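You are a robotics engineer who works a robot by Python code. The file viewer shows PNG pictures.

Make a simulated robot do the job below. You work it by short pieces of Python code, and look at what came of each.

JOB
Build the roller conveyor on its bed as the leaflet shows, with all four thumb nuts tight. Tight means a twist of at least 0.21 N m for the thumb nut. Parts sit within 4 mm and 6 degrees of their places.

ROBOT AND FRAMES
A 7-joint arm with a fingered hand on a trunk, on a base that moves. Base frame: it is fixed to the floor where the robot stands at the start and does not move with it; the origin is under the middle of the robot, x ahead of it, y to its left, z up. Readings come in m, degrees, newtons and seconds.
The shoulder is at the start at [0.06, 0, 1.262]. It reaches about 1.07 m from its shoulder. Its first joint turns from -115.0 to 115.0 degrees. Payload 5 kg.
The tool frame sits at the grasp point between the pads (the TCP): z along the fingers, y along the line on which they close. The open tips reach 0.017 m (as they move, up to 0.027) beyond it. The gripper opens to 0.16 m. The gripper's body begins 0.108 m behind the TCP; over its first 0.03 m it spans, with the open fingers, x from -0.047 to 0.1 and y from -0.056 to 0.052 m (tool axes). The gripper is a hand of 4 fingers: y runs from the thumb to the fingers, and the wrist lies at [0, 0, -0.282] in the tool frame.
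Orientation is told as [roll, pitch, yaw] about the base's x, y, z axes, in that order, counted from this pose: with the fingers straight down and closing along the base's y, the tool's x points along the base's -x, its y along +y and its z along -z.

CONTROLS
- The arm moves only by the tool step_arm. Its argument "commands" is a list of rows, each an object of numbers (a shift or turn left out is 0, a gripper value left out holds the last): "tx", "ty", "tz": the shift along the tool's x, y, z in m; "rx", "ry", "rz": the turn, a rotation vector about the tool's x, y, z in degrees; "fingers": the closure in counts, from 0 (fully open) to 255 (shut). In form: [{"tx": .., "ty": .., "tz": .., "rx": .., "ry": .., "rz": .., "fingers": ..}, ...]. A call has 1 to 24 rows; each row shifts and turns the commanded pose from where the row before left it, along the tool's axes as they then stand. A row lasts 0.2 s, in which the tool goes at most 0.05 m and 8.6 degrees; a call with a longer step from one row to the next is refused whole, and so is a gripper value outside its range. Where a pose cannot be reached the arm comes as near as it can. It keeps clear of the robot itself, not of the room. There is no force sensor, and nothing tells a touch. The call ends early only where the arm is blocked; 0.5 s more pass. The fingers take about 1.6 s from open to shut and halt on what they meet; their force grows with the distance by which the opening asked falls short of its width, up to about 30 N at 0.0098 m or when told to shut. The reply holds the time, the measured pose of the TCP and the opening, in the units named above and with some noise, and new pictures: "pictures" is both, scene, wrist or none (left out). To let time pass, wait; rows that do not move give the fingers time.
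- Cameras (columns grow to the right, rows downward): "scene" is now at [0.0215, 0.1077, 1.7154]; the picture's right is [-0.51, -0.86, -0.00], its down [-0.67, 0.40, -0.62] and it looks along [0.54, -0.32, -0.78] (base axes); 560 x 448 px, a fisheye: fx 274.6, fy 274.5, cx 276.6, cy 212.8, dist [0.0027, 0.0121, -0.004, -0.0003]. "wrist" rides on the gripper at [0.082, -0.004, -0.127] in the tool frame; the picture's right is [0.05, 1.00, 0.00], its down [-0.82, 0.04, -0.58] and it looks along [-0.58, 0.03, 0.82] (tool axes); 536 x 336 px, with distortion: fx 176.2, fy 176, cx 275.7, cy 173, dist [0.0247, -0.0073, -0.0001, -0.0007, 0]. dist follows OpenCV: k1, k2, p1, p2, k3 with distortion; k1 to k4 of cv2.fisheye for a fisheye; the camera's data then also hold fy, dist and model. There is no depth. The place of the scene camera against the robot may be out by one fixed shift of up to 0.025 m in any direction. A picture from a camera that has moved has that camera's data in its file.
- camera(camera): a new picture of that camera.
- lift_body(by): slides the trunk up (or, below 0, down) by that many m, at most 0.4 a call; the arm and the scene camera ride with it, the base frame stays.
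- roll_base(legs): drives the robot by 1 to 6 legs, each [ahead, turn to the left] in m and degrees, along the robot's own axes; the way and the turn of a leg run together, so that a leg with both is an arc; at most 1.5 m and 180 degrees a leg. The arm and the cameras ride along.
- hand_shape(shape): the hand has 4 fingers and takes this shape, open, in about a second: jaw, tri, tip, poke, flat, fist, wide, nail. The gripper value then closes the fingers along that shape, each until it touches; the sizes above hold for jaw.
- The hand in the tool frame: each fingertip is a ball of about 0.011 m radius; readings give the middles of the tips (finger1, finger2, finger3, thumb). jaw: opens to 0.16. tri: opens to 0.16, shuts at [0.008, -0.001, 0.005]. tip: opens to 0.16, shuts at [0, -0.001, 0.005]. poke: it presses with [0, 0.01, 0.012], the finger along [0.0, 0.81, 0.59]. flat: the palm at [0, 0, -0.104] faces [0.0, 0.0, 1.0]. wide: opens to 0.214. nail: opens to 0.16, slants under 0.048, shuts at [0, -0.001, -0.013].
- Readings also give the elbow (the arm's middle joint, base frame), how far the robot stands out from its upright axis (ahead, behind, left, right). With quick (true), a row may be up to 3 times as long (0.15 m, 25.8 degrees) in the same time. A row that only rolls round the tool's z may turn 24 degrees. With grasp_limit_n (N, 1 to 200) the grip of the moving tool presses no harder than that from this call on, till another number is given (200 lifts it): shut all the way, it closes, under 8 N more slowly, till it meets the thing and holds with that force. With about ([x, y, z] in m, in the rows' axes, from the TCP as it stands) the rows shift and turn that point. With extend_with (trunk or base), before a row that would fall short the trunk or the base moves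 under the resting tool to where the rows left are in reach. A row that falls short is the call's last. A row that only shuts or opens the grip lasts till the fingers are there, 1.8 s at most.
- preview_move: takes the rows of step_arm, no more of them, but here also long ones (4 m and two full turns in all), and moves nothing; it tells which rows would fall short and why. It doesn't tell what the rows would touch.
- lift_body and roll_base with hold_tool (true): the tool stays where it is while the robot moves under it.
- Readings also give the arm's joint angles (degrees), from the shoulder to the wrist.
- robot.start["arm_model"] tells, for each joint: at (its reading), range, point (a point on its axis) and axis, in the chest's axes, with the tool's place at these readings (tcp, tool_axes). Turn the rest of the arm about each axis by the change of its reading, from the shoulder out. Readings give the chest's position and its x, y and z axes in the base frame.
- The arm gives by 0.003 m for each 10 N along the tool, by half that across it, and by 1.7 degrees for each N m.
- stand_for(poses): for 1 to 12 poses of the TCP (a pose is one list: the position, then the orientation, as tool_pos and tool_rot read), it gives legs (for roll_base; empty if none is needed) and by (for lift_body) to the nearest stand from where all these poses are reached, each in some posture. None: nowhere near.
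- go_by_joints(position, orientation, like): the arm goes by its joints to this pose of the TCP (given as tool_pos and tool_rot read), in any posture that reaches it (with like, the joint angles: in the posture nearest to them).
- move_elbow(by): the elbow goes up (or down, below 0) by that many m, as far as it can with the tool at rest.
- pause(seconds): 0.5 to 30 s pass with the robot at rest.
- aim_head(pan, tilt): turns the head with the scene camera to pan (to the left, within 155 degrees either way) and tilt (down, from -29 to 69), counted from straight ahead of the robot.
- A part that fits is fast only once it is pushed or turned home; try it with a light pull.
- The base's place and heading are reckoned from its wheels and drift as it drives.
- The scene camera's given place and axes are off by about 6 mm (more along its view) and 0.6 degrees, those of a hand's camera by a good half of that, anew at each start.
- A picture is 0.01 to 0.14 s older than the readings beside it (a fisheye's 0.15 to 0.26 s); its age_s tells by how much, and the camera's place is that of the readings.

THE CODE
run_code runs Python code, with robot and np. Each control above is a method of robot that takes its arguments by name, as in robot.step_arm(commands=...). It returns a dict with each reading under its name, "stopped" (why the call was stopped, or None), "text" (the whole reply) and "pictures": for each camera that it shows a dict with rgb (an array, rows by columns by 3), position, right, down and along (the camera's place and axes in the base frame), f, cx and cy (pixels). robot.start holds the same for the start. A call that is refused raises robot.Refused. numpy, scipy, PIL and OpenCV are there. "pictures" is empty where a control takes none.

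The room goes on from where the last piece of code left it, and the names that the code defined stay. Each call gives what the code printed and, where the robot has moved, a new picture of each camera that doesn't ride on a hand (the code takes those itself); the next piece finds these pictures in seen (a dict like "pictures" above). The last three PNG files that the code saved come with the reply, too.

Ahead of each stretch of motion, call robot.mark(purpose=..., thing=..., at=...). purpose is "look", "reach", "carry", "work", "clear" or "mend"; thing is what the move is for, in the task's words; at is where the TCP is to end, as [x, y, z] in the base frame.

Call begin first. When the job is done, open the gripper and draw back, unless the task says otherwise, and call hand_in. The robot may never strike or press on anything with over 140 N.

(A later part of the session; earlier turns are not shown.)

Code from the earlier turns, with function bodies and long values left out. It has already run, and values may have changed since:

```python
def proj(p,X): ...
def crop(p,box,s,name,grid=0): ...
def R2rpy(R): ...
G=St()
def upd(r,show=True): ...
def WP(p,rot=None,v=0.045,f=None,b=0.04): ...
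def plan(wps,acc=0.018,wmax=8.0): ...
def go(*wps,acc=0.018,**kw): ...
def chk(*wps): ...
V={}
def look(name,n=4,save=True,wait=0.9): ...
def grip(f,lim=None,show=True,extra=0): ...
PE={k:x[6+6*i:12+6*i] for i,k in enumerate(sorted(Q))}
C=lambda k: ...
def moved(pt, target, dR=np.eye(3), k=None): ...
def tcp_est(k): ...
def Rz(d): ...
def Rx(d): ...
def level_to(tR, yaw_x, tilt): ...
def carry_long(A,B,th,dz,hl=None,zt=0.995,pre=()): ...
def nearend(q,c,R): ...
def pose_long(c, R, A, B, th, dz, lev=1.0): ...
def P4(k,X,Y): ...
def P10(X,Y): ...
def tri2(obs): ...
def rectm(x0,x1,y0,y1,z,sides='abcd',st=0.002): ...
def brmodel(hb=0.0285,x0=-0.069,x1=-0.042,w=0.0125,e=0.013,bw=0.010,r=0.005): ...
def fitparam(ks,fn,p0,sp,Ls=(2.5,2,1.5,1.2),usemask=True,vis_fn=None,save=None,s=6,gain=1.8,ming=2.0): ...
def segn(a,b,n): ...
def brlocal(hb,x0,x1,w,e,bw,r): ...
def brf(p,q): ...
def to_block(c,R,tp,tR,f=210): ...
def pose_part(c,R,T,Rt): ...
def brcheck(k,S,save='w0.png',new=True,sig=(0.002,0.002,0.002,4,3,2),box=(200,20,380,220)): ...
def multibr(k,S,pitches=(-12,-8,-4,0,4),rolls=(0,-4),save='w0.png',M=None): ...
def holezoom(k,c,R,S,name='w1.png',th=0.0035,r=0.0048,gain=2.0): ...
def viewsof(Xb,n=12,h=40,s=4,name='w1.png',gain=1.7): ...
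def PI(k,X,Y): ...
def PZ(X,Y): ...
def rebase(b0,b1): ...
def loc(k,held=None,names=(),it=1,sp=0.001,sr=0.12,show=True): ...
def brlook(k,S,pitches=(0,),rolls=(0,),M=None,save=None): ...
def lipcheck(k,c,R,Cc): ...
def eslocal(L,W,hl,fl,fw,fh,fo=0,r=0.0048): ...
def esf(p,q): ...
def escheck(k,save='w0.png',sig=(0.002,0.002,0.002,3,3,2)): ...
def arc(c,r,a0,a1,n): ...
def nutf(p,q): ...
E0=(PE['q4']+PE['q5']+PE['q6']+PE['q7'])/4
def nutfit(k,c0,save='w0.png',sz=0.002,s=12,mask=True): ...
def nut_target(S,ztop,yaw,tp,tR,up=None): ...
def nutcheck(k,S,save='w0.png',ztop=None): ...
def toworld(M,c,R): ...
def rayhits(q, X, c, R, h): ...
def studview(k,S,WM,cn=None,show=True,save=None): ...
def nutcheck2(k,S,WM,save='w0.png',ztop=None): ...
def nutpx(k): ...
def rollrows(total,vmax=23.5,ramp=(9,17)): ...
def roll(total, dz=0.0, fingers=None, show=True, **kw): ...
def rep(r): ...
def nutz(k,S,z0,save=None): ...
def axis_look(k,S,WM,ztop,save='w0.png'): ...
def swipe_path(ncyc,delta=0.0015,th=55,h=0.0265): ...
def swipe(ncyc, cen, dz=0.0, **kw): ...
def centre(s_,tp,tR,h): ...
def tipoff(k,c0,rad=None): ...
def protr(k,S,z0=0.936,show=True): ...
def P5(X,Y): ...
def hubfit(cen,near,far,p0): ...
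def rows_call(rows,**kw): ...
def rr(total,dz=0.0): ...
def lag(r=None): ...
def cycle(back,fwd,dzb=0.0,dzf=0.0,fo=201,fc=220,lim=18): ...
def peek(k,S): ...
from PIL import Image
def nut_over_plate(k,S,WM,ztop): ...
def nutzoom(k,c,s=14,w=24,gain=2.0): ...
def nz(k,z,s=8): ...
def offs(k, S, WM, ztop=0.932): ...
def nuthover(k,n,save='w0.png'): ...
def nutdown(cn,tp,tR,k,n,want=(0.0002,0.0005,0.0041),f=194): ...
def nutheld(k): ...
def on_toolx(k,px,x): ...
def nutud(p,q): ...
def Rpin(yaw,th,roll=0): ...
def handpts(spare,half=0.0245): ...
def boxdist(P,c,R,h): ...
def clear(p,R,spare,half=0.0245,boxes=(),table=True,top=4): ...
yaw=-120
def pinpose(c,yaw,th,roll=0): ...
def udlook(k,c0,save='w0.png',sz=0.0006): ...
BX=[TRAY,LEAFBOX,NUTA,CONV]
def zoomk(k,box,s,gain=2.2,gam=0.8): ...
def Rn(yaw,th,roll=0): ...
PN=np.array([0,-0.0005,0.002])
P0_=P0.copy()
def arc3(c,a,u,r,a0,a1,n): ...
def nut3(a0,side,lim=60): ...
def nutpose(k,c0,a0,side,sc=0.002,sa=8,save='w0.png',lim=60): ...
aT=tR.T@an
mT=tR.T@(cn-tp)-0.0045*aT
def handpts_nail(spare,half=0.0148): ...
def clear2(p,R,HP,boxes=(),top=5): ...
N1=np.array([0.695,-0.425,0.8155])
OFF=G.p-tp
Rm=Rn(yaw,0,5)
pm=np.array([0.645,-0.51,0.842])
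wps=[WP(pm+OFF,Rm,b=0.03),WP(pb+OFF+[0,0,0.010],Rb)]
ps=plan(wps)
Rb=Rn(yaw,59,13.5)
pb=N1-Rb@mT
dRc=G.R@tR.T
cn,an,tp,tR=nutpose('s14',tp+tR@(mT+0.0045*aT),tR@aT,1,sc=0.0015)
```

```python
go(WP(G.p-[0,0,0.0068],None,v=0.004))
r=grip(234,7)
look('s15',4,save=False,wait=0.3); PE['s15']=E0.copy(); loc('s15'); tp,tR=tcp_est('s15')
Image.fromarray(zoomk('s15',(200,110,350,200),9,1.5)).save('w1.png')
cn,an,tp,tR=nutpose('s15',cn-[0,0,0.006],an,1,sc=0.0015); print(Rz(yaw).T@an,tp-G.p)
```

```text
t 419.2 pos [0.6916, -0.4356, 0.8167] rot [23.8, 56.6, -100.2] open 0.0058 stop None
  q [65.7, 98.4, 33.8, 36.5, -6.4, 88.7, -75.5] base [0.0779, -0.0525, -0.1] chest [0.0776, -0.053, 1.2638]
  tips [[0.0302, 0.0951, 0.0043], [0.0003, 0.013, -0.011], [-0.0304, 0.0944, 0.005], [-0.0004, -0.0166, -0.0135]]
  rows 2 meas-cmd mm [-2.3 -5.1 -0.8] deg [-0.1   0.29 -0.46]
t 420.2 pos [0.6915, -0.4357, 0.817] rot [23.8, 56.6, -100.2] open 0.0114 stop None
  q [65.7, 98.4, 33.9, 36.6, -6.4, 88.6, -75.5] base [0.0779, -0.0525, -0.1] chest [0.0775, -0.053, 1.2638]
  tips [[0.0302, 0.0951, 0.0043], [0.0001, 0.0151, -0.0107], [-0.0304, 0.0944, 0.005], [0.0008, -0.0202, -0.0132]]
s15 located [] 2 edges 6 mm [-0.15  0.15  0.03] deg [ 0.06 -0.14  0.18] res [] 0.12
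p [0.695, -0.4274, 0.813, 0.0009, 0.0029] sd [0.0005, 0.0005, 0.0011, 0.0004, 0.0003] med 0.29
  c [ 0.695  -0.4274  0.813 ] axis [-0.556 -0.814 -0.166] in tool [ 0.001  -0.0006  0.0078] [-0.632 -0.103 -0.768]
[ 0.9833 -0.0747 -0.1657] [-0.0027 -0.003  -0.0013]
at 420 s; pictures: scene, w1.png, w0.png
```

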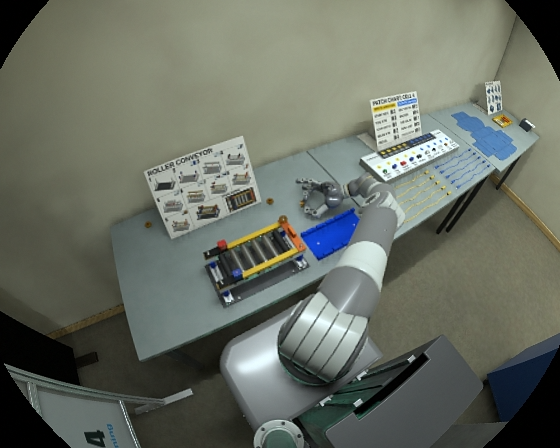

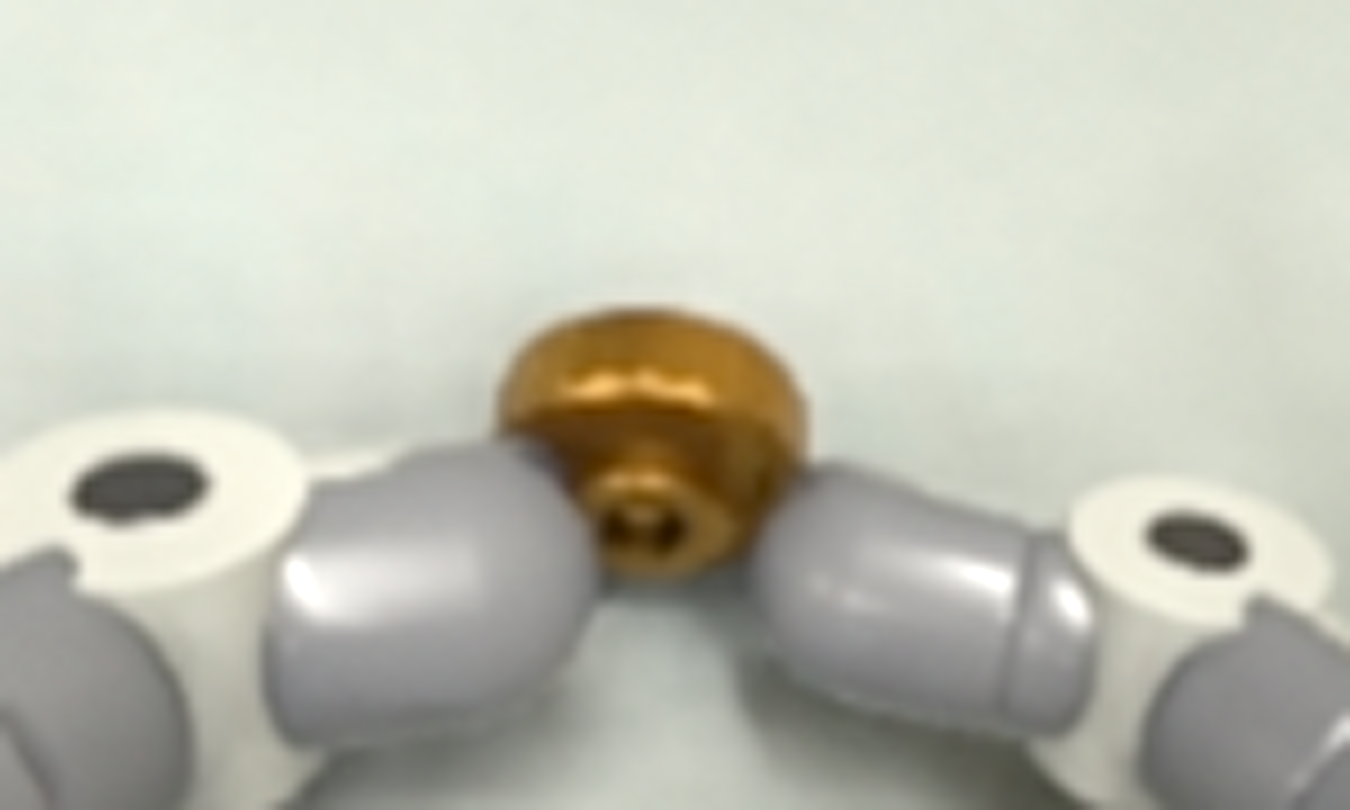

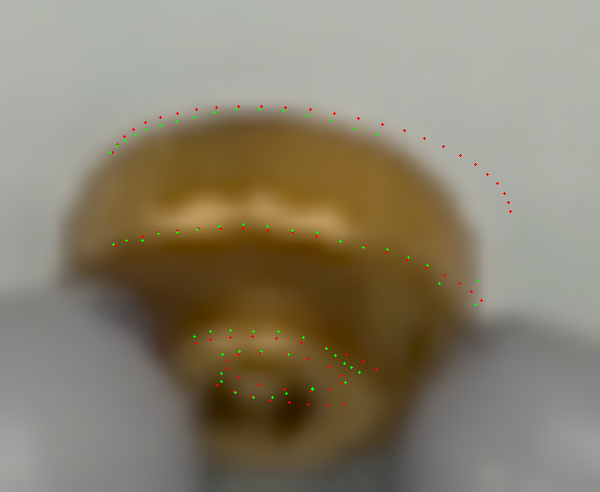

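```python
look('s16',16,save=False,wait=0.3); PE['s16']=PE['s15'].copy()
Image.fromarray(np.hstack([zoomk(k,(245,135,300,185),16,1.9) for k in ['s14','s16']])).save('w1.png')
tp,tR=tcp_est('s16'); cT=np.array([0.0005,-0.0027,0.0062])
for ang in (0,8,16):
    a0=Rz(yaw)@np.array([np.cos(np.radians(ang)),-0.02,np.sin(np.radians(ang))])
    c_,a_,_,_=nutpose('s16',tp+tR@cT,a0,1,sc=0.002,sa=10); print(ang,Rz(yaw).T@a_)
```

```text
p [0.6929, -0.4274, 0.8107, 0.0002, -0.0005] sd [0.0005, 0.0004, 0.0009, 0.0004, 0.0003] med 0.26
  c [ 0.6929 -0.4274  0.8107] axis [-0.524 -0.851  0.025] in tool [-0.0012 -0.0028  0.0079] [-0.489 -0.015 -0.872]
0 [ 0.9993 -0.0283  0.0252]
p [0.6929, -0.4275, 0.8107, 0.0002, 0.0023] sd [0.0005, 0.0004, 0.0009, 0.0004, 0.0003] med 0.25
  c [ 0.6929 -0.4275  0.8107] axis [-0.525 -0.851  0.027] in tool [-0.0012 -0.0028  0.0078] [-0.488 -0.015 -0.873]
8 [ 0.9992 -0.0287  0.0268]
p [0.693, -0.4273, 0.8104, 0.0004, 0.005] sd [0.0005, 0.0004, 0.0009, 0.0004, 0.0004] med 0.24
  c [ 0.693  -0.4273  0.8104] axis [-0.532 -0.846  0.032] in tool [-0.0014 -0.0028  0.0081] [-0.481 -0.023 -0.876]
16 [ 0.9988 -0.0377  0.0325]
at 420 s; pictures: w1.png, w0.png
```

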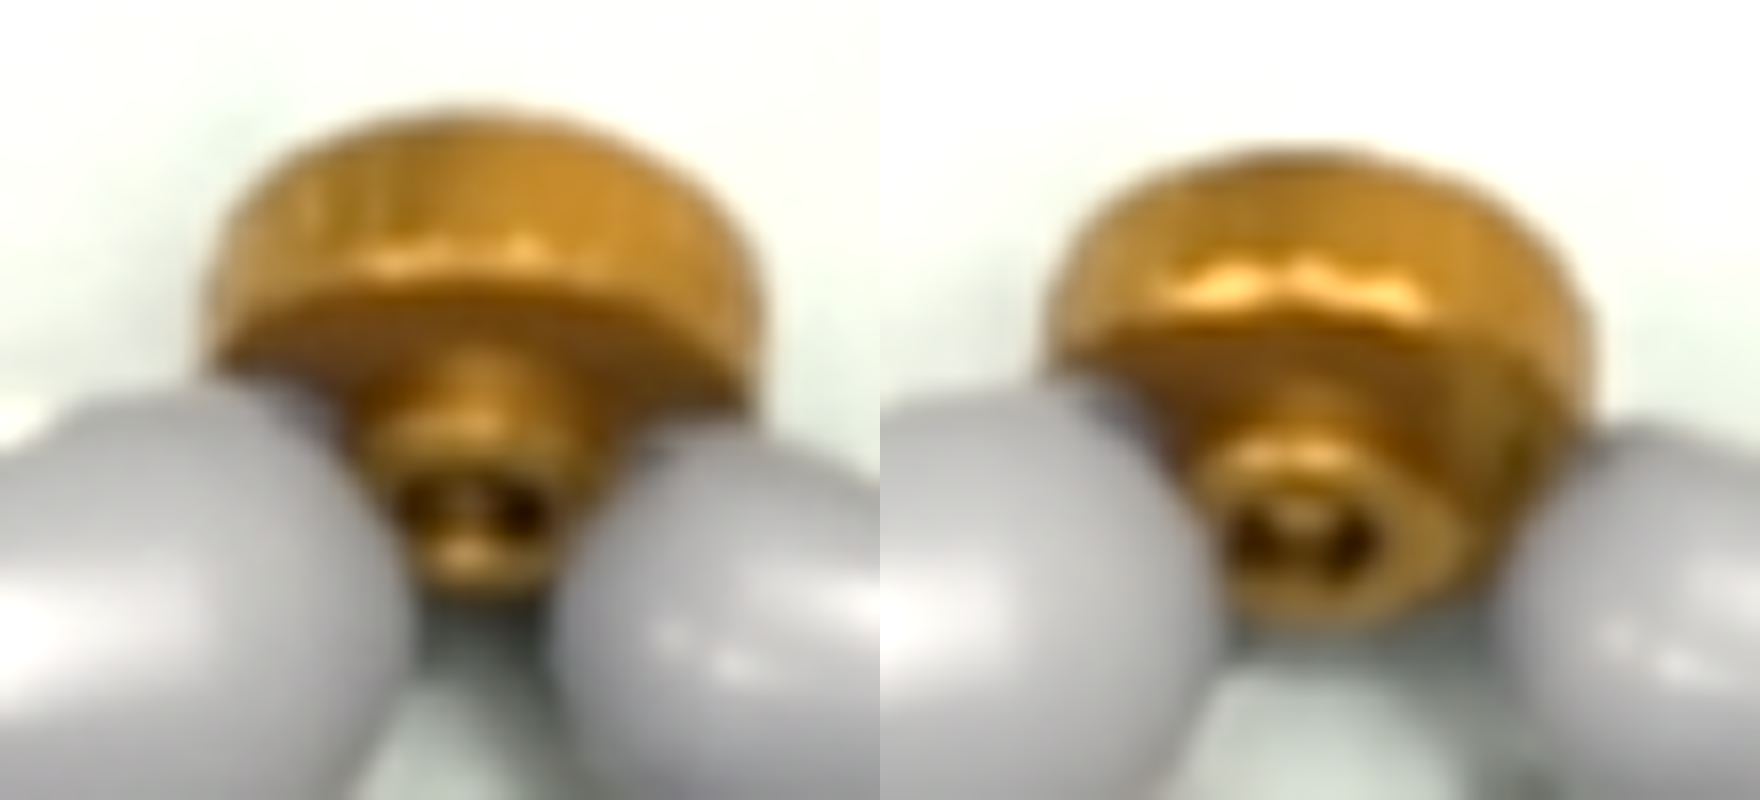

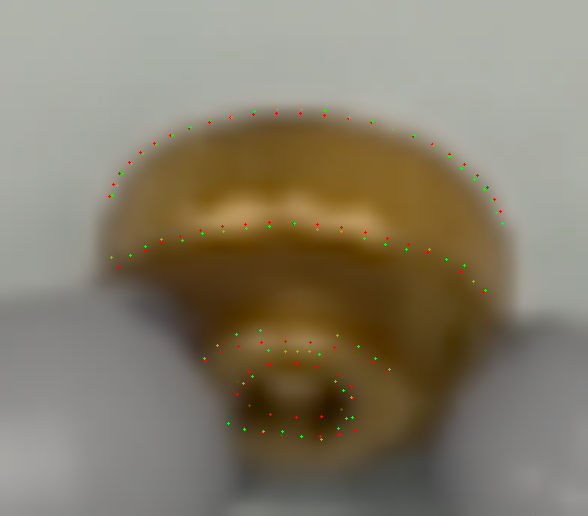

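```python
robot.mark(purpose='mend',thing='thumb nut',at=[0.695,-0.424,0.85])
lx=Rz(yaw)@np.array([1.,0,0]); P0=P0_.copy()
NE=c_-0.0045*a_; NE[2]=0.8150; yaw2=float(np.degrees(np.arctan2(a_[1],a_[0]))); print(NE,yaw2)
OFF=G.p-tp; dRc=G.R@tR.T
ph,Rh=pinpose(NE+[0,0,0.036],yaw2,-30,0)
r=grip(226,7,show=False)
go(WP(G.p+lx*0.012+[0,0,0.003],None,v=0.008,b=0.005),WP(G.p+lx*0.018+[0,0,0.03],dRc@Rn(yaw,45,10),v=0.03,b=0.015),WP(ph+OFF,dRc@Rh))
r=robot.hand_shape(shape='tip'); G.f=0
look('s17',6,save=False,wait=0.3); PE['s17']=E0.copy(); loc('s17'); tp,tR=tcp_est('s17')
Image.fromarray(zoomk('s17',(200,80,350,180),9,1.5)).save('w1.png')
print(proj(C('s17'),NE[None]))
```

```text
[ 0.6954 -0.4235  0.815 ] -122.16275186783882
t 424.7 pos [0.6975, -0.4248, 0.857] rot [3.6, -30.2, -122.2] open 0.0178 stop None
  q [6.8, 71.9, -24.7, 69.4, -23.3, 53.4, 7.7] base [0.0779, -0.0525, -0.1] chest [0.0777, -0.0527, 1.2638]
  tips [[0.03, 0.1237, -0.0139], [-0.0001, 0.0197, -0.0115], [-0.0298, 0.1254, -0.0151], [0.0003, -0.0219, -0.014]]
  rows 16 meas-cmd mm [-2.4 -5.8  0.7] deg [-0.27  0.19 -0.39]
s17 located [] 0 edges 0 mm [-0.22  1.26 -0.96] deg [ 0.02 -0.11  0.22] res [] 0.0
[[273.0954 129.664 ]]
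at 426 s; pictures: scene, w1.png
```

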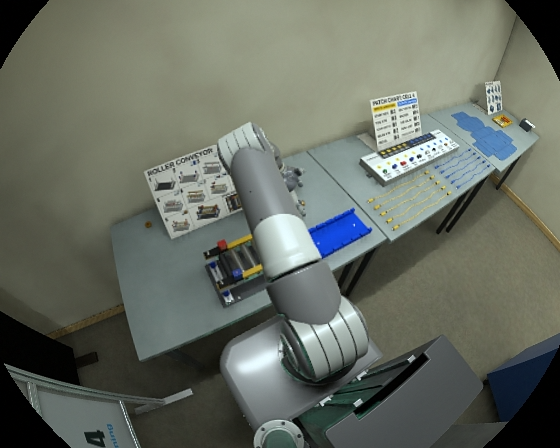

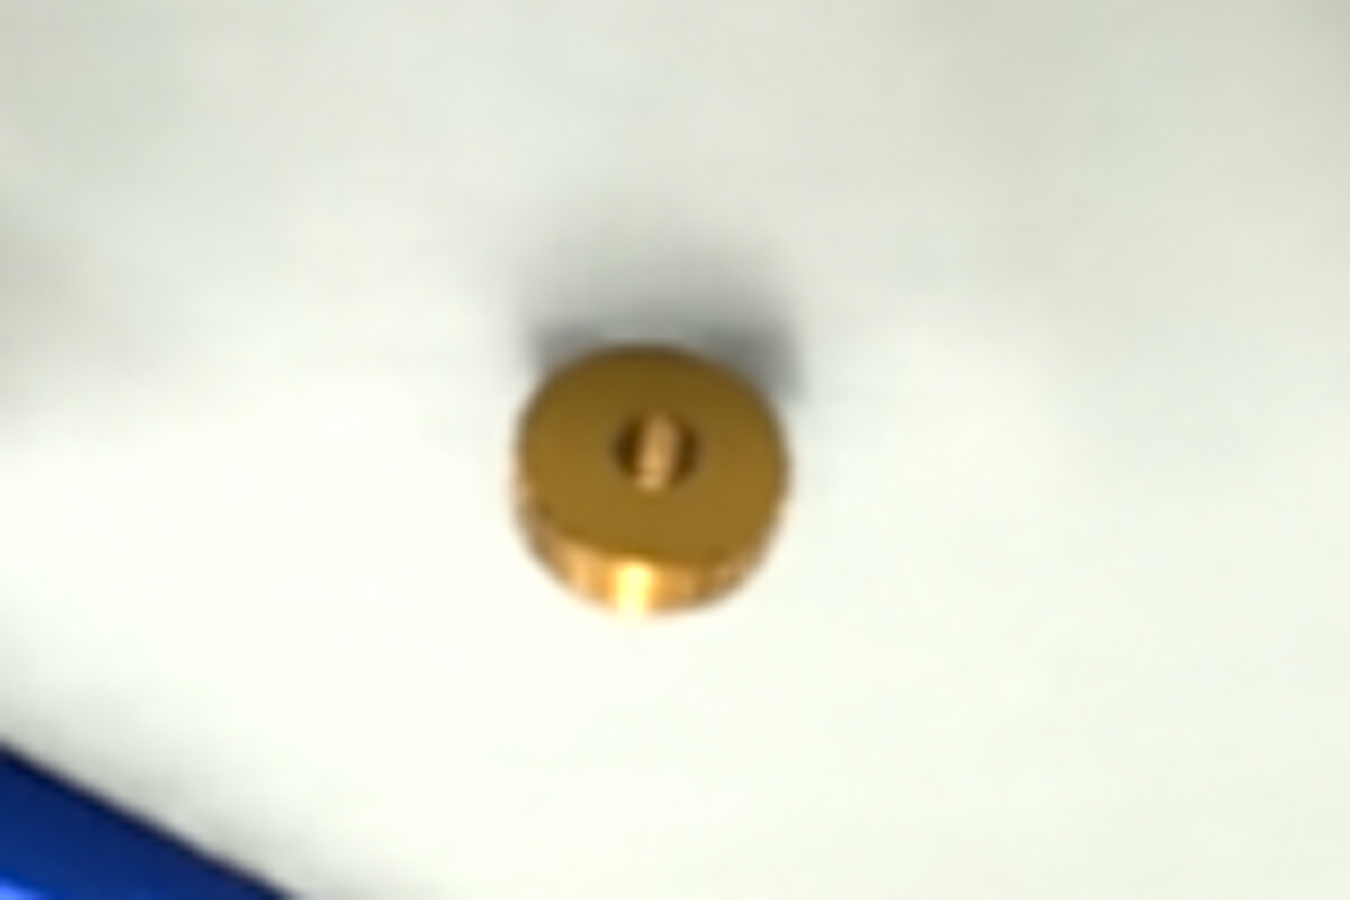

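```python
def edgefn(p,q):
    a=np.array([np.cos(p[3]),np.sin(p[3]),0]); m=p[:3]; v=q['position']-m; u=v-a*(v@a); u/=np.linalg.norm(u)
    return np.r_[arc3(m-0.0045*a,a,u,0.015,-70,70,18),arc3(m-0.0045*a,a,u,0.015,90,270,26),arc3(m+0.0045*a,a,u,0.015,-85,85,26),arc3(m-0.0045*a,a,u,0.0043,0,340,16)]
def edgefit(k,m0,y0,sz=0.0007):
    p=fitparam([k],edgefn,np.r_[m0,np.radians(y0)],[0.003,0.003,sz,np.radians(8)],Ls=(3,2.5,2,1.5,1.2),save='w0.png',s=14,gain=1.4,usemask=False)
    tp,tR=tcp_est(k); y=np.degrees(p[3]); print('mid',np.round(p[:3],4),'heading',round(y,1),'nut-pinch local',np.round(Rz(y).T@(p[:3]-tp-tR@P0)*1e3,1),'true-cmd',np.round((tp-G.p)*1e3,1))
    return p[:3],y,tp,tR
m,y2,tp,tR=edgefit('s17',NE+lx*0.003-[0,0,0.0005],yaw2)
m,y2,tp,tR=edgefit('s17',np.r_[m[:2],0.8145],y2)
```

```text
p [0.6911, -0.429, 0.8133, -2.1933] sd [0.0003, 0.0005, 0.0004, 0.0199] med 0.18
mid [ 0.6911 -0.429   0.8133] heading -125.7 nut-pinch local [  6.    0.1 -37. ] true-cmd [-3.6 -3.5 -2.1]
p [0.691, -0.4291, 0.8131, -2.1941] sd [0.0003, 0.0005, 0.0004, 0.0204] med 0.18
mid [ 0.691  -0.4291  0.8131] heading -125.7 nut-pinch local [  6.1   0.1 -37.1] true-cmd [-3.6 -3.5 -2.1]
at 426 s; pictures: w0.png
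```

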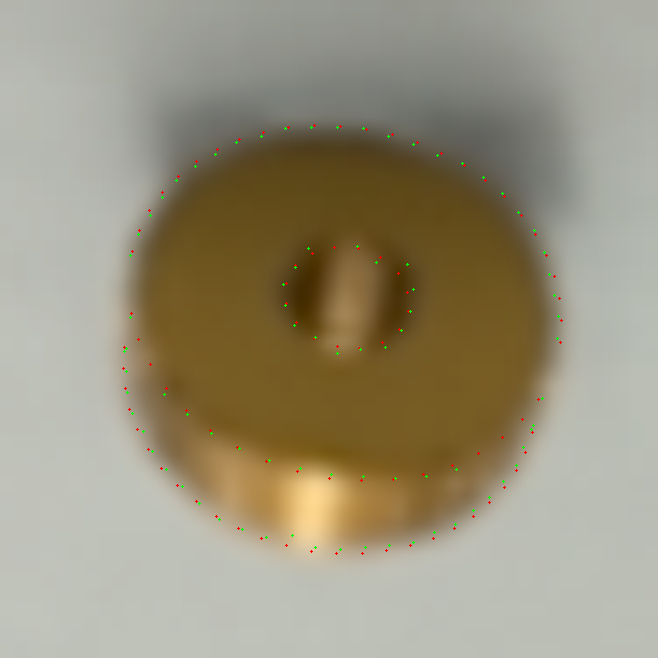

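```python
robot.mark(purpose='mend',thing='thumb nut',at=[0.692,-0.428,0.82])
pin=tp+tR@P0; Rt=Rpin(y2,-30,0)
tg=pin+Rz(y2)@np.array([0.0048,0.0001,-0.0338])
pt,Rc_=moved(pin,tg,Rt@tR.T)
go(WP(pt+[0,0,0.016],Rc_,v=0.006,f=186,b=0.004),WP(pt,Rc_,v=0.005,f=190),grasp_limit_n=10)
upd(robot.pause(seconds=0.5))
look('s18',6,save=False,wait=0.1); PE['s18']=E0.copy()
Image.fromarray(zoomk('s18',(200,110,350,210),9,1.5)).save('w1.png')
m2,y2,tp,tR=edgefit('s18',m+[0.0008,0.001,0.001],y2,sz=0.001)
```

```text
t 427.5 pos [0.6951, -0.4284, 0.8207] rot [3.3, -30.1, -125.4] open 0.059 stop None
  q [8.2, 77.0, -24.6, 64.0, -22.4, 55.8, 9.2] base [0.0779, -0.0525, -0.1] chest [0.0774, -0.0527, 1.2639]
  tips [[0.03, 0.1237, -0.0139], [0.0004, 0.0326, 0.0071], [-0.0298, 0.1254, -0.0151], [0.0002, -0.0492, 0.0039]]
  rows 7 meas-cmd mm [-2.4 -5.  -1.8] deg [-0.18  0.38 -0.12]
t 428.3 pos [0.6953, -0.4286, 0.8202] rot [3.4, -30.1, -125.4] open 0.0384 stop None
  q [8.2, 77.0, -24.6, 64.1, -22.4, 55.6, 9.3] base [0.0779, -0.0525, -0.1] chest [0.0776, -0.0528, 1.2638]
  tips [[0.0292, 0.1171, -0.0085], [-0.0005, 0.018, 0.0027], [-0.0302, 0.1176, -0.0082], [-0.0006, -0.0327, 0.0029]]
p [0.6924, -0.4291, 0.8141, -2.1734] sd [0.0004, 0.0007, 0.0004, 0.03] med 0.2
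mid [ 0.6924 -0.4291  0.8141] heading -124.5 nut-pinch local [ 1.8  1.7 -2.9] true-cmd [-3.6 -1.9 -1.5]
at 429 s; pictures: scene, w1.png, w0.png
```

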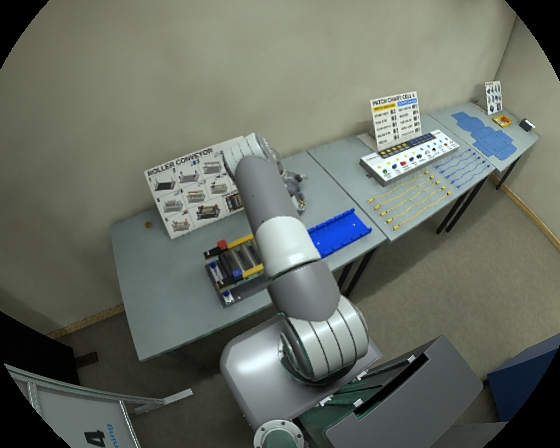

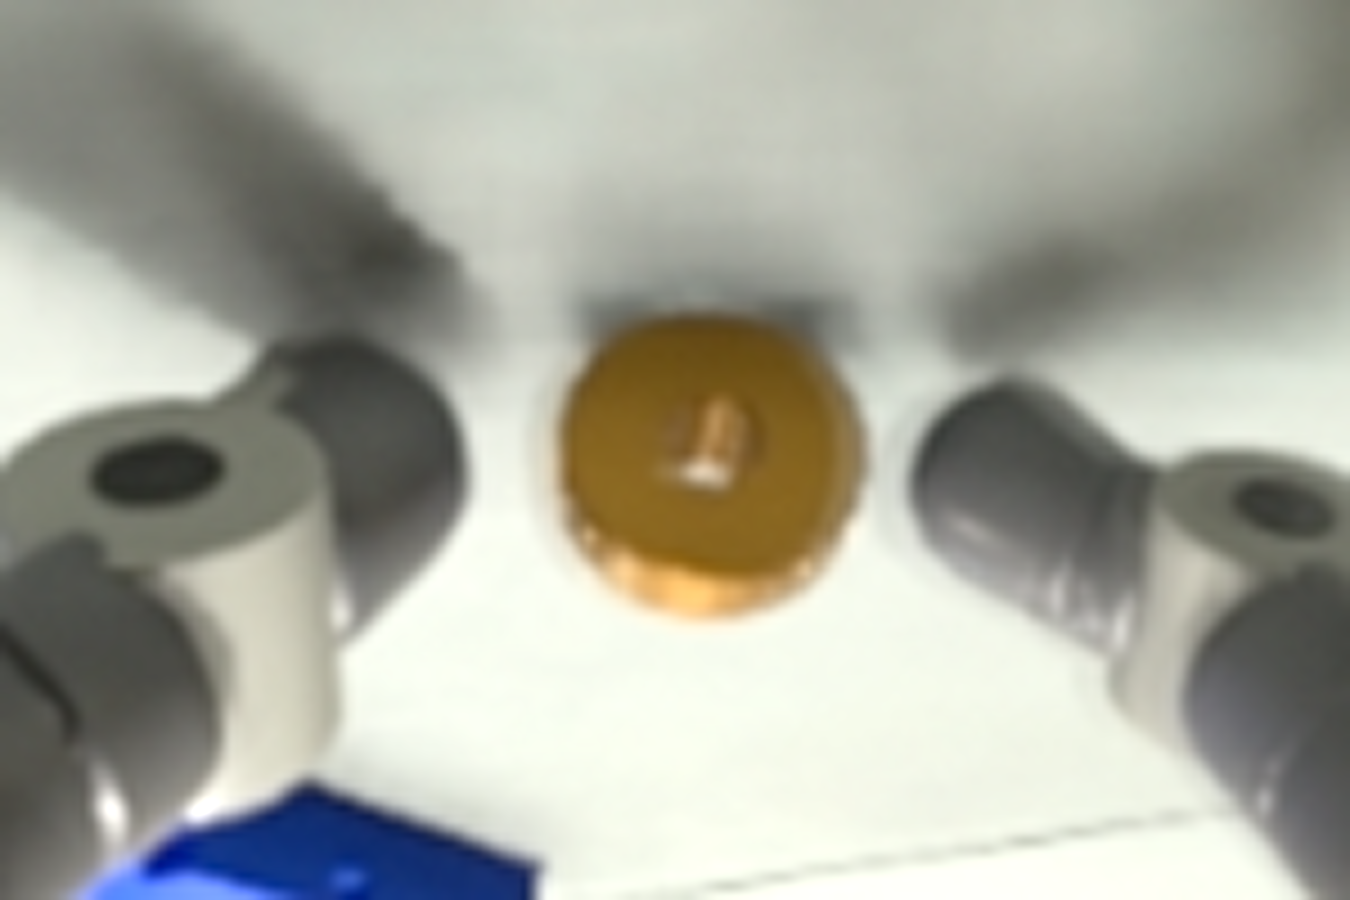

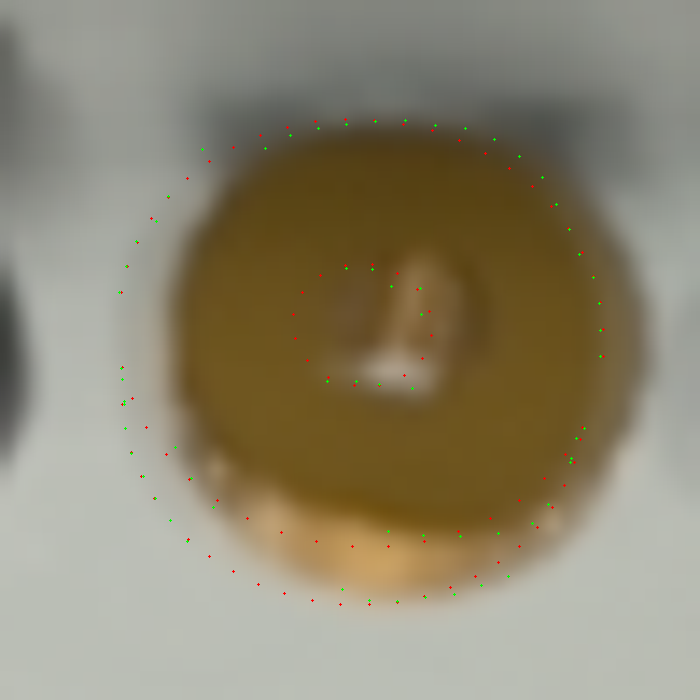

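```python
ims=[]
for i in range(3):
    look('s19',1,save=False,wait=0.4); ims.append(zoomk('s19',(225,130,335,195),5,1.5))
Image.fromarray(np.hstack(ims)).save('w1.png')
r=robot.pause(seconds=0.5); upd(r)
look('s19',6,save=False,wait=0.1); PE['s19']=E0.copy()
Image.fromarray(zoomk('s19',(200,110,350,210),9,1.5)).save('w2.png')
```

```text
t 429.4 pos [0.6953, -0.4287, 0.8203] rot [3.4, -30.1, -125.4] open 0.0421 stop None
  q [8.2, 77.0, -24.6, 64.1, -22.4, 55.6, 9.4] base [0.0779, -0.0525, -0.1] chest [0.0776, -0.0528, 1.2638]
  tips [[0.0297, 0.1245, -0.0144], [-0.0005, 0.0306, 0.0061], [-0.0305, 0.1247, -0.0149], [0.0004, -0.0325, 0.0038]]
at 429 s; pictures: scene, w1.png, w2.png
```

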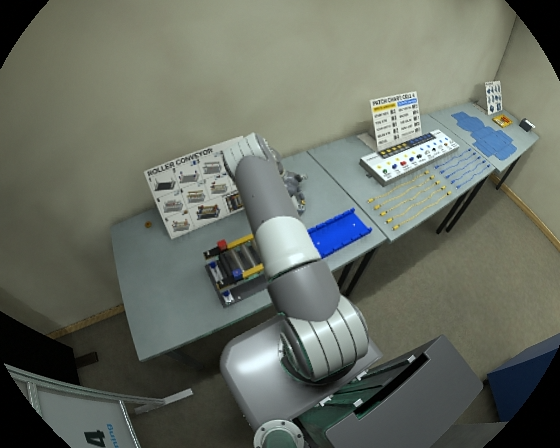

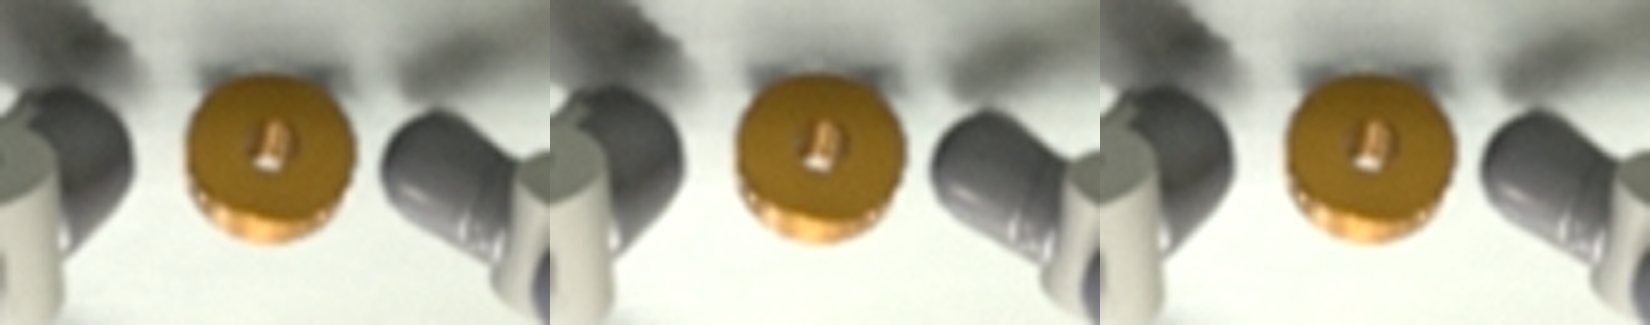

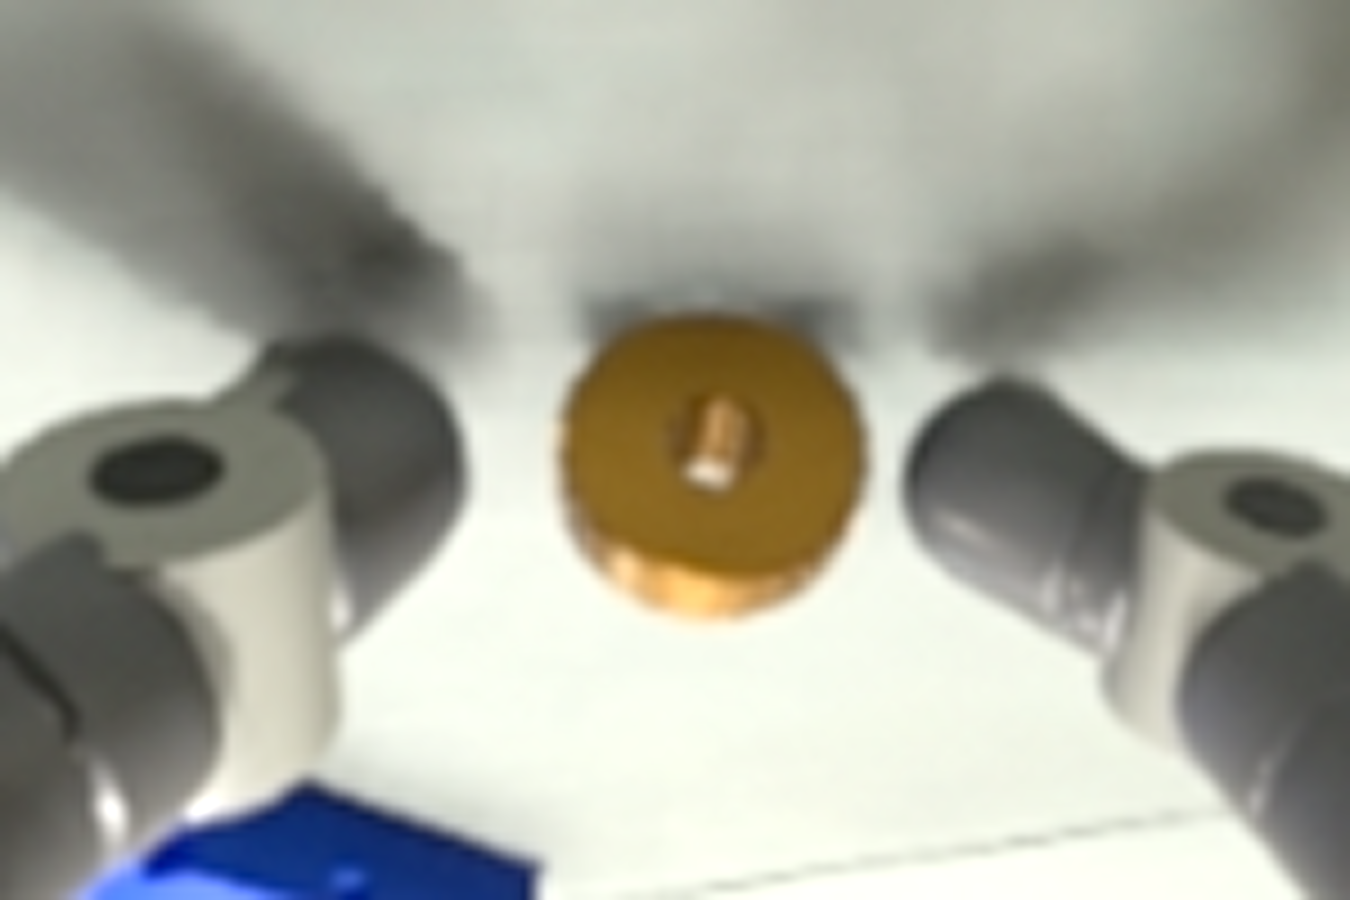

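```python
ly=Rz(y2)@np.array([0,1.,0])
m2,y2,tp,tR=edgefit('s19',m2+ly*0.0027,y2,sz=0.001)
m2,y2,tp,tR=edgefit('s19',m2,y2,sz=0.002)
print(R2rpy(tR)); W=tp+V['s19']['tips']@tR.T; print((W[[1,3]]-m2)@Rz(y2)*1e3)
for k in ['s17','s19']: print(k,C(k)['position'],V[k]['cp'],V[k]['tp'])
```

```text
p [0.6946, -0.4315, 0.8135, -2.1996] sd [0.0003, 0.0005, 0.0003, 0.0238] med 0.14
mid [ 0.6946 -0.4315  0.8135] heading -126.0 nut-pinch local [ 2.4  4.8 -3.5] true-cmd [-3.5 -1.9 -1.5]
p [0.6945, -0.4316, 0.8134, -2.1964] sd [0.0003, 0.0005, 0.0003, 0.0244] med 0.16
mid [ 0.6945 -0.4316  0.8134] heading -125.8 nut-pinch local [ 2.5  4.8 -3.6] true-cmd [-3.5 -1.9 -1.5]
[   3.5807  -30.099  -125.3048]
[[ -2.6028  26.8004   4.1547]
 [ -1.9609 -36.3168   2.2798]]
s17 [ 0.7577 -0.3033  0.9211] [ 0.6999 -0.419   0.8563] [ 0.6975 -0.4248  0.857 ]
s19 [ 0.7618 -0.3097  0.8879] [ 0.6975 -0.4234  0.8225] [ 0.6953 -0.4287  0.8203]
at 429 s; pictures: w0.png
```

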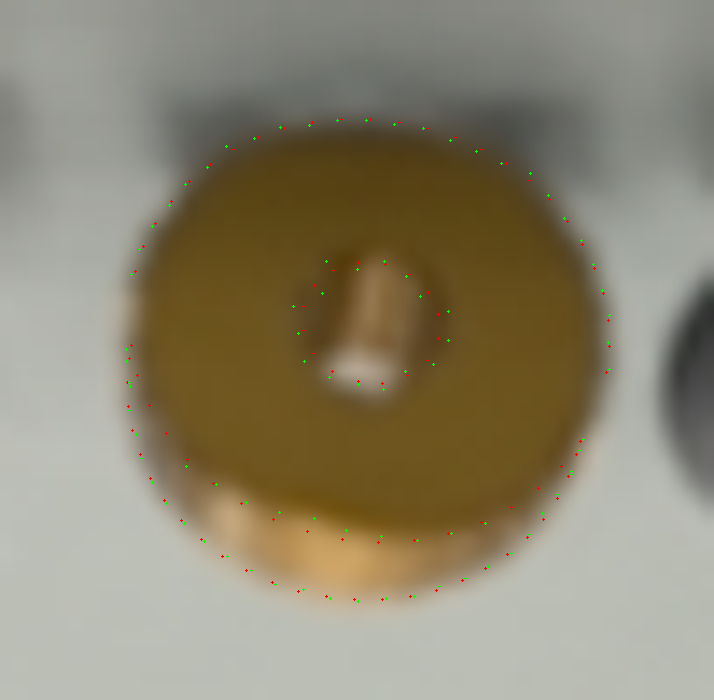

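```python
pin=tp+tR@P0; dR=Rz(y2)@Rx(-1.3)@Rz(-y2)
pt,Rc_=moved(pin,pin+Rz(y2)@np.array([0.0017,0.0030,-0.0024]),Rz(-0.4)@dR)
go(WP(pt,Rc_,v=0.003))
r=grip(255,10)
go(WP(G.p+[0,0,0.02],None,v=0.009))
look('s20',4,save=False,wait=0.0); PE['s20']=E0.copy(); tp,tR=tcp_est('s20')
Image.fromarray(zoomk('s20',(200,110,350,210),9,1.5)).save('w1.png')
a0=Rz(y2)@np.array([1.,0,0])
cn,an,tp,tR=nutpose('s20',tp+tR@np.array([0,0.0005,0.0045])+0.0045*a0,a0,-1,sc=0.002,sa=6,lim=55); print(Rz(y2).T@an)
```

```text
t 430.2 pos [0.6965, -0.432, 0.8196] rot [2.0, -30.3, -125.2] open 0.042 stop None
  q [9.2, 78.3, -24.3, 61.0, -22.9, 59.0, 7.3] base [0.0779, -0.0525, -0.1] chest [0.0773, -0.0527, 1.2639]
  tips [[0.0297, 0.1245, -0.0144], [-0.0005, 0.0306, 0.0061], [-0.0305, 0.1247, -0.0149], [0.0001, -0.0344, 0.0046]]
  rows 3 meas-cmd mm [-2.6 -5.4 -0.4] deg [-0.46  0.36 -0.17]
t 431.9 pos [0.6961, -0.4325, 0.8196] rot [2.0, -30.3, -125.2] open 0.0262 stop None
  q [9.2, 78.3, -24.3, 61.0, -22.9, 59.0, 7.3] base [0.0779, -0.0525, -0.1] chest [0.0772, -0.0526, 1.2638]
  tips [[0.0304, 0.1118, -0.003], [0.0, 0.0207, 0.0062], [-0.0302, 0.1099, -0.0049], [0.0001, -0.0268, 0.0041]]
t 433.0 pos [0.6969, -0.4321, 0.8385] rot [2.3, -30.3, -125.2] open 0.025 stop None
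  q [8.7, 76.0, -24.6, 62.9, -23.0, 59.0, 6.8] base [0.0779, -0.0525, -0.1] chest [0.0777, -0.0529, 1.2638]
  tips [[0.0303, 0.1041, 0.0], [0.0, 0.0207, 0.0062], [-0.0295, 0.0967, 0.003], [0.0001, -0.0268, 0.0041]]
  rows 3 meas-cmd mm [-2.2 -5.5 -1.5] deg [-0.61  0.15 -0.02]
p [0.6922, -0.4343, 0.8306, -0.0007, 0.0073] sd [0.0009, 0.0014, 0.0009, 0.0003, 0.0005] med 0.14
  c [ 0.6922 -0.4343  0.8306] axis [-0.506 -0.792 -0.342] in tool [-0.0011 -0.0008  0.0087] [-0.639  0.009  0.769]
[ 0.9382  0.0531 -0.3419]
at 433 s; pictures: scene, w1.png, w0.png
```

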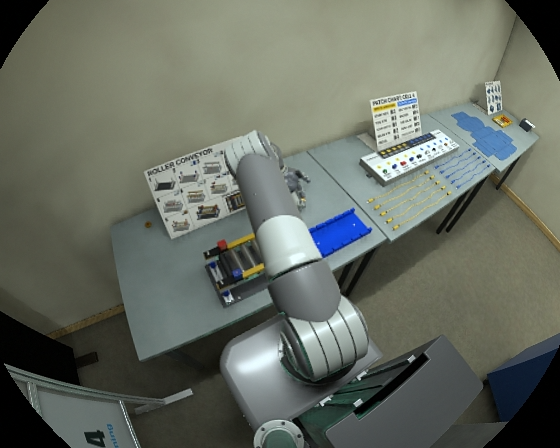

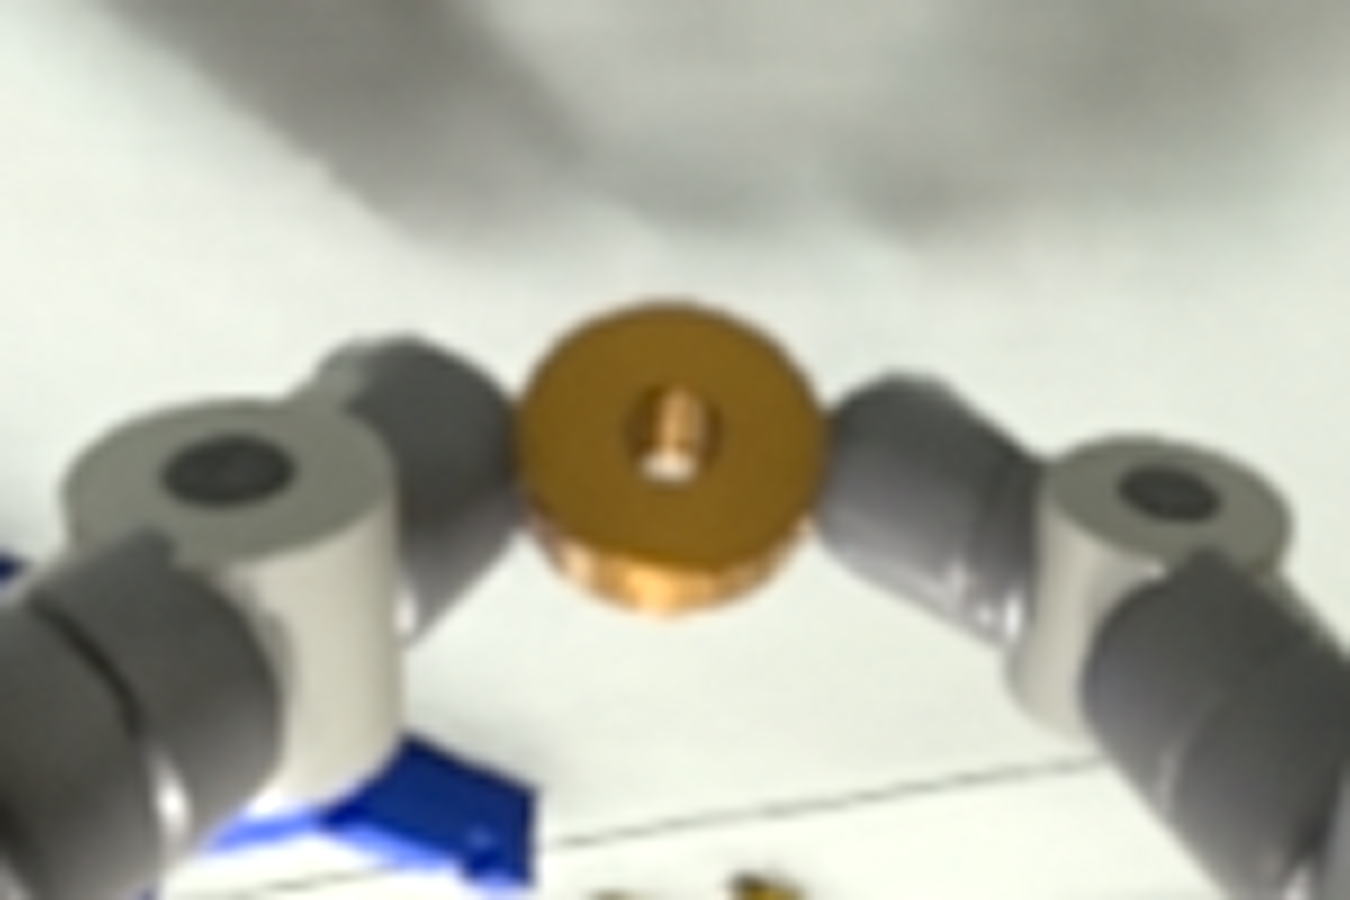

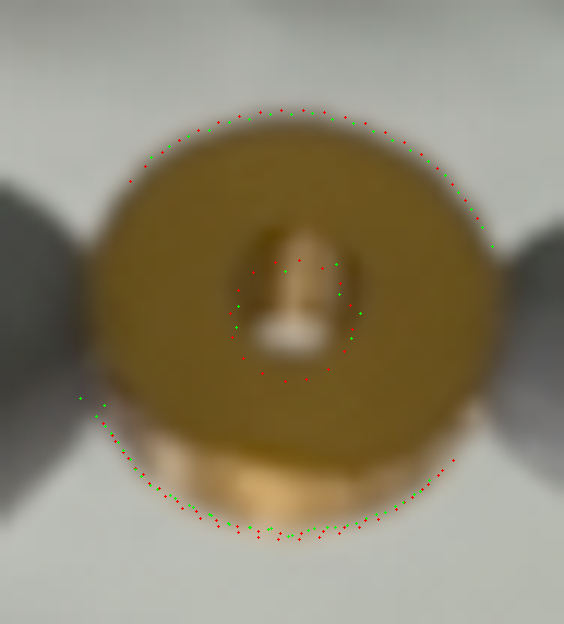

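```python
def topfn(a0):
    a0=np.array(a0,float)/np.linalg.norm(a0); e1=np.cross(a0,[0,0,1] if abs(a0[2])<0.5 else [1,0,0]); e1/=np.linalg.norm(e1); e2=np.cross(a0,e1)
    def ax(p): a=a0+50*(p[3]*e1+p[4]*e2); return a/np.linalg.norm(a)
    def fn(p,q):
        m=p[:3]; a=ax(p); v=q['position']-m; u=v-a*(v@a); u/=np.linalg.norm(u)
        return np.r_[arc3(m-0.0042*a,a,u,0.0148,-50,50,18),arc3(m-0.0045*a,a,u,0.015,110,250,26),arc3(m+0.0045*a,a,u,0.015,-60,60,22),arc3(m-0.0045*a,a,u,0.0045,100,260,12)]
    return fn,ax
def heldfit(k,mT0,aT0,sc=0.0012,sa=3,save='w0.png'):
    tp,tR=tcp_est(k); fn,ax=topfn(tR@aT0); s=np.radians(sa)/50
    p=fitparam([k],fn,np.r_[tp+tR@mT0,0,0],[sc,sc,sc,s,s],Ls=(2,1.5,1.2,1.2),save=save,s=14,gain=1.5,usemask=False)
    m=tR.T@(p[:3]-tp); a=tR.T@ax(p); print('  ',k,'mid in tool',np.round(m,4),'axis in tool',np.round(a,3),'pitch',round(np.degrees(np.arctan2(-a[0],a[2])),1),'side',round(np.degrees(np.arcsin(a[1])),1))
    return m,a
t19,R19=tcp_est('s19'); print('standing', R19.T@a0)
heldfit('s19',R19.T@(m2-t19),R19.T@a0,save=None)
mT,aT=heldfit('s20',np.array([0.0007,0.0,0.0055]),tR.T@a0)
print('by standing',tR.T@a0)
```

```text
standing [-0.8651 -0.0407  0.4999]
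p [0.6946, -0.4316, 0.8135, 0.0002, -0.0002] sd [0.0003, 0.0005, 0.0003, 0.0005, 0.0003] med 0.11
   s19 mid in tool [-0.0004  0.0036  0.0091] axis in tool [-0.869 -0.052  0.492] pitch 60.5 side -3.0
p [0.6938, -0.4319, 0.8307, 0.0001, -0.0004] sd [0.0003, 0.0005, 0.0003, 0.0005, 0.0003] med 0.11
   s20 mid in tool [ 0.0013 -0.0008  0.0072] axis in tool [-0.873 -0.037  0.486] pitch 60.9 side -2.1
by standing [-0.864  -0.034   0.5023]
at 433 s; pictures: w0.png
```

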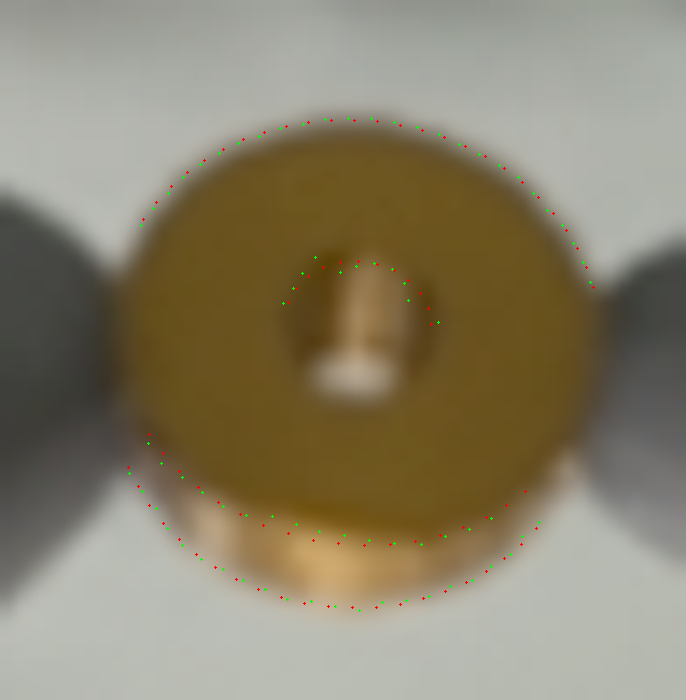

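```python
r=robot.pause(seconds=2); upd(r)
look('s21',4,save=False,wait=0.0); PE['s21']=E0.copy()
mT2,aT2=heldfit('s21',mT,aT,save=None)
print(np.round((mT2-mT)*1e3,2))
Image.fromarray(np.hstack([zoomk(k,(235,135,315,185),10,1.5) for k in ['s20','s21']])).save('w1.png')
```

```text
t 435.0 pos [0.6968, -0.4322, 0.8383] rot [2.3, -30.3, -125.3] open 0.025 stop None
  q [8.7, 76.0, -24.6, 62.9, -23.0, 59.0, 6.8] base [0.0779, -0.0525, -0.1] chest [0.0776, -0.0529, 1.2638]
  tips [[0.0306, 0.0937, 0.0032], [0.0, 0.0207, 0.0062], [-0.0303, 0.094, 0.0036], [0.0005, -0.0269, 0.0035]]
p [0.6936, -0.4324, 0.8301, 0.0001, 0.0001] sd [0.0003, 0.0005, 0.0003, 0.0005, 0.0003] med 0.07
   s21 mid in tool [ 0.0012 -0.0005  0.0077] axis in tool [-0.871 -0.043  0.488] pitch 60.7 side -2.5
[-0.13  0.26  0.53]
at 435 s; pictures: scene, w1.png
```

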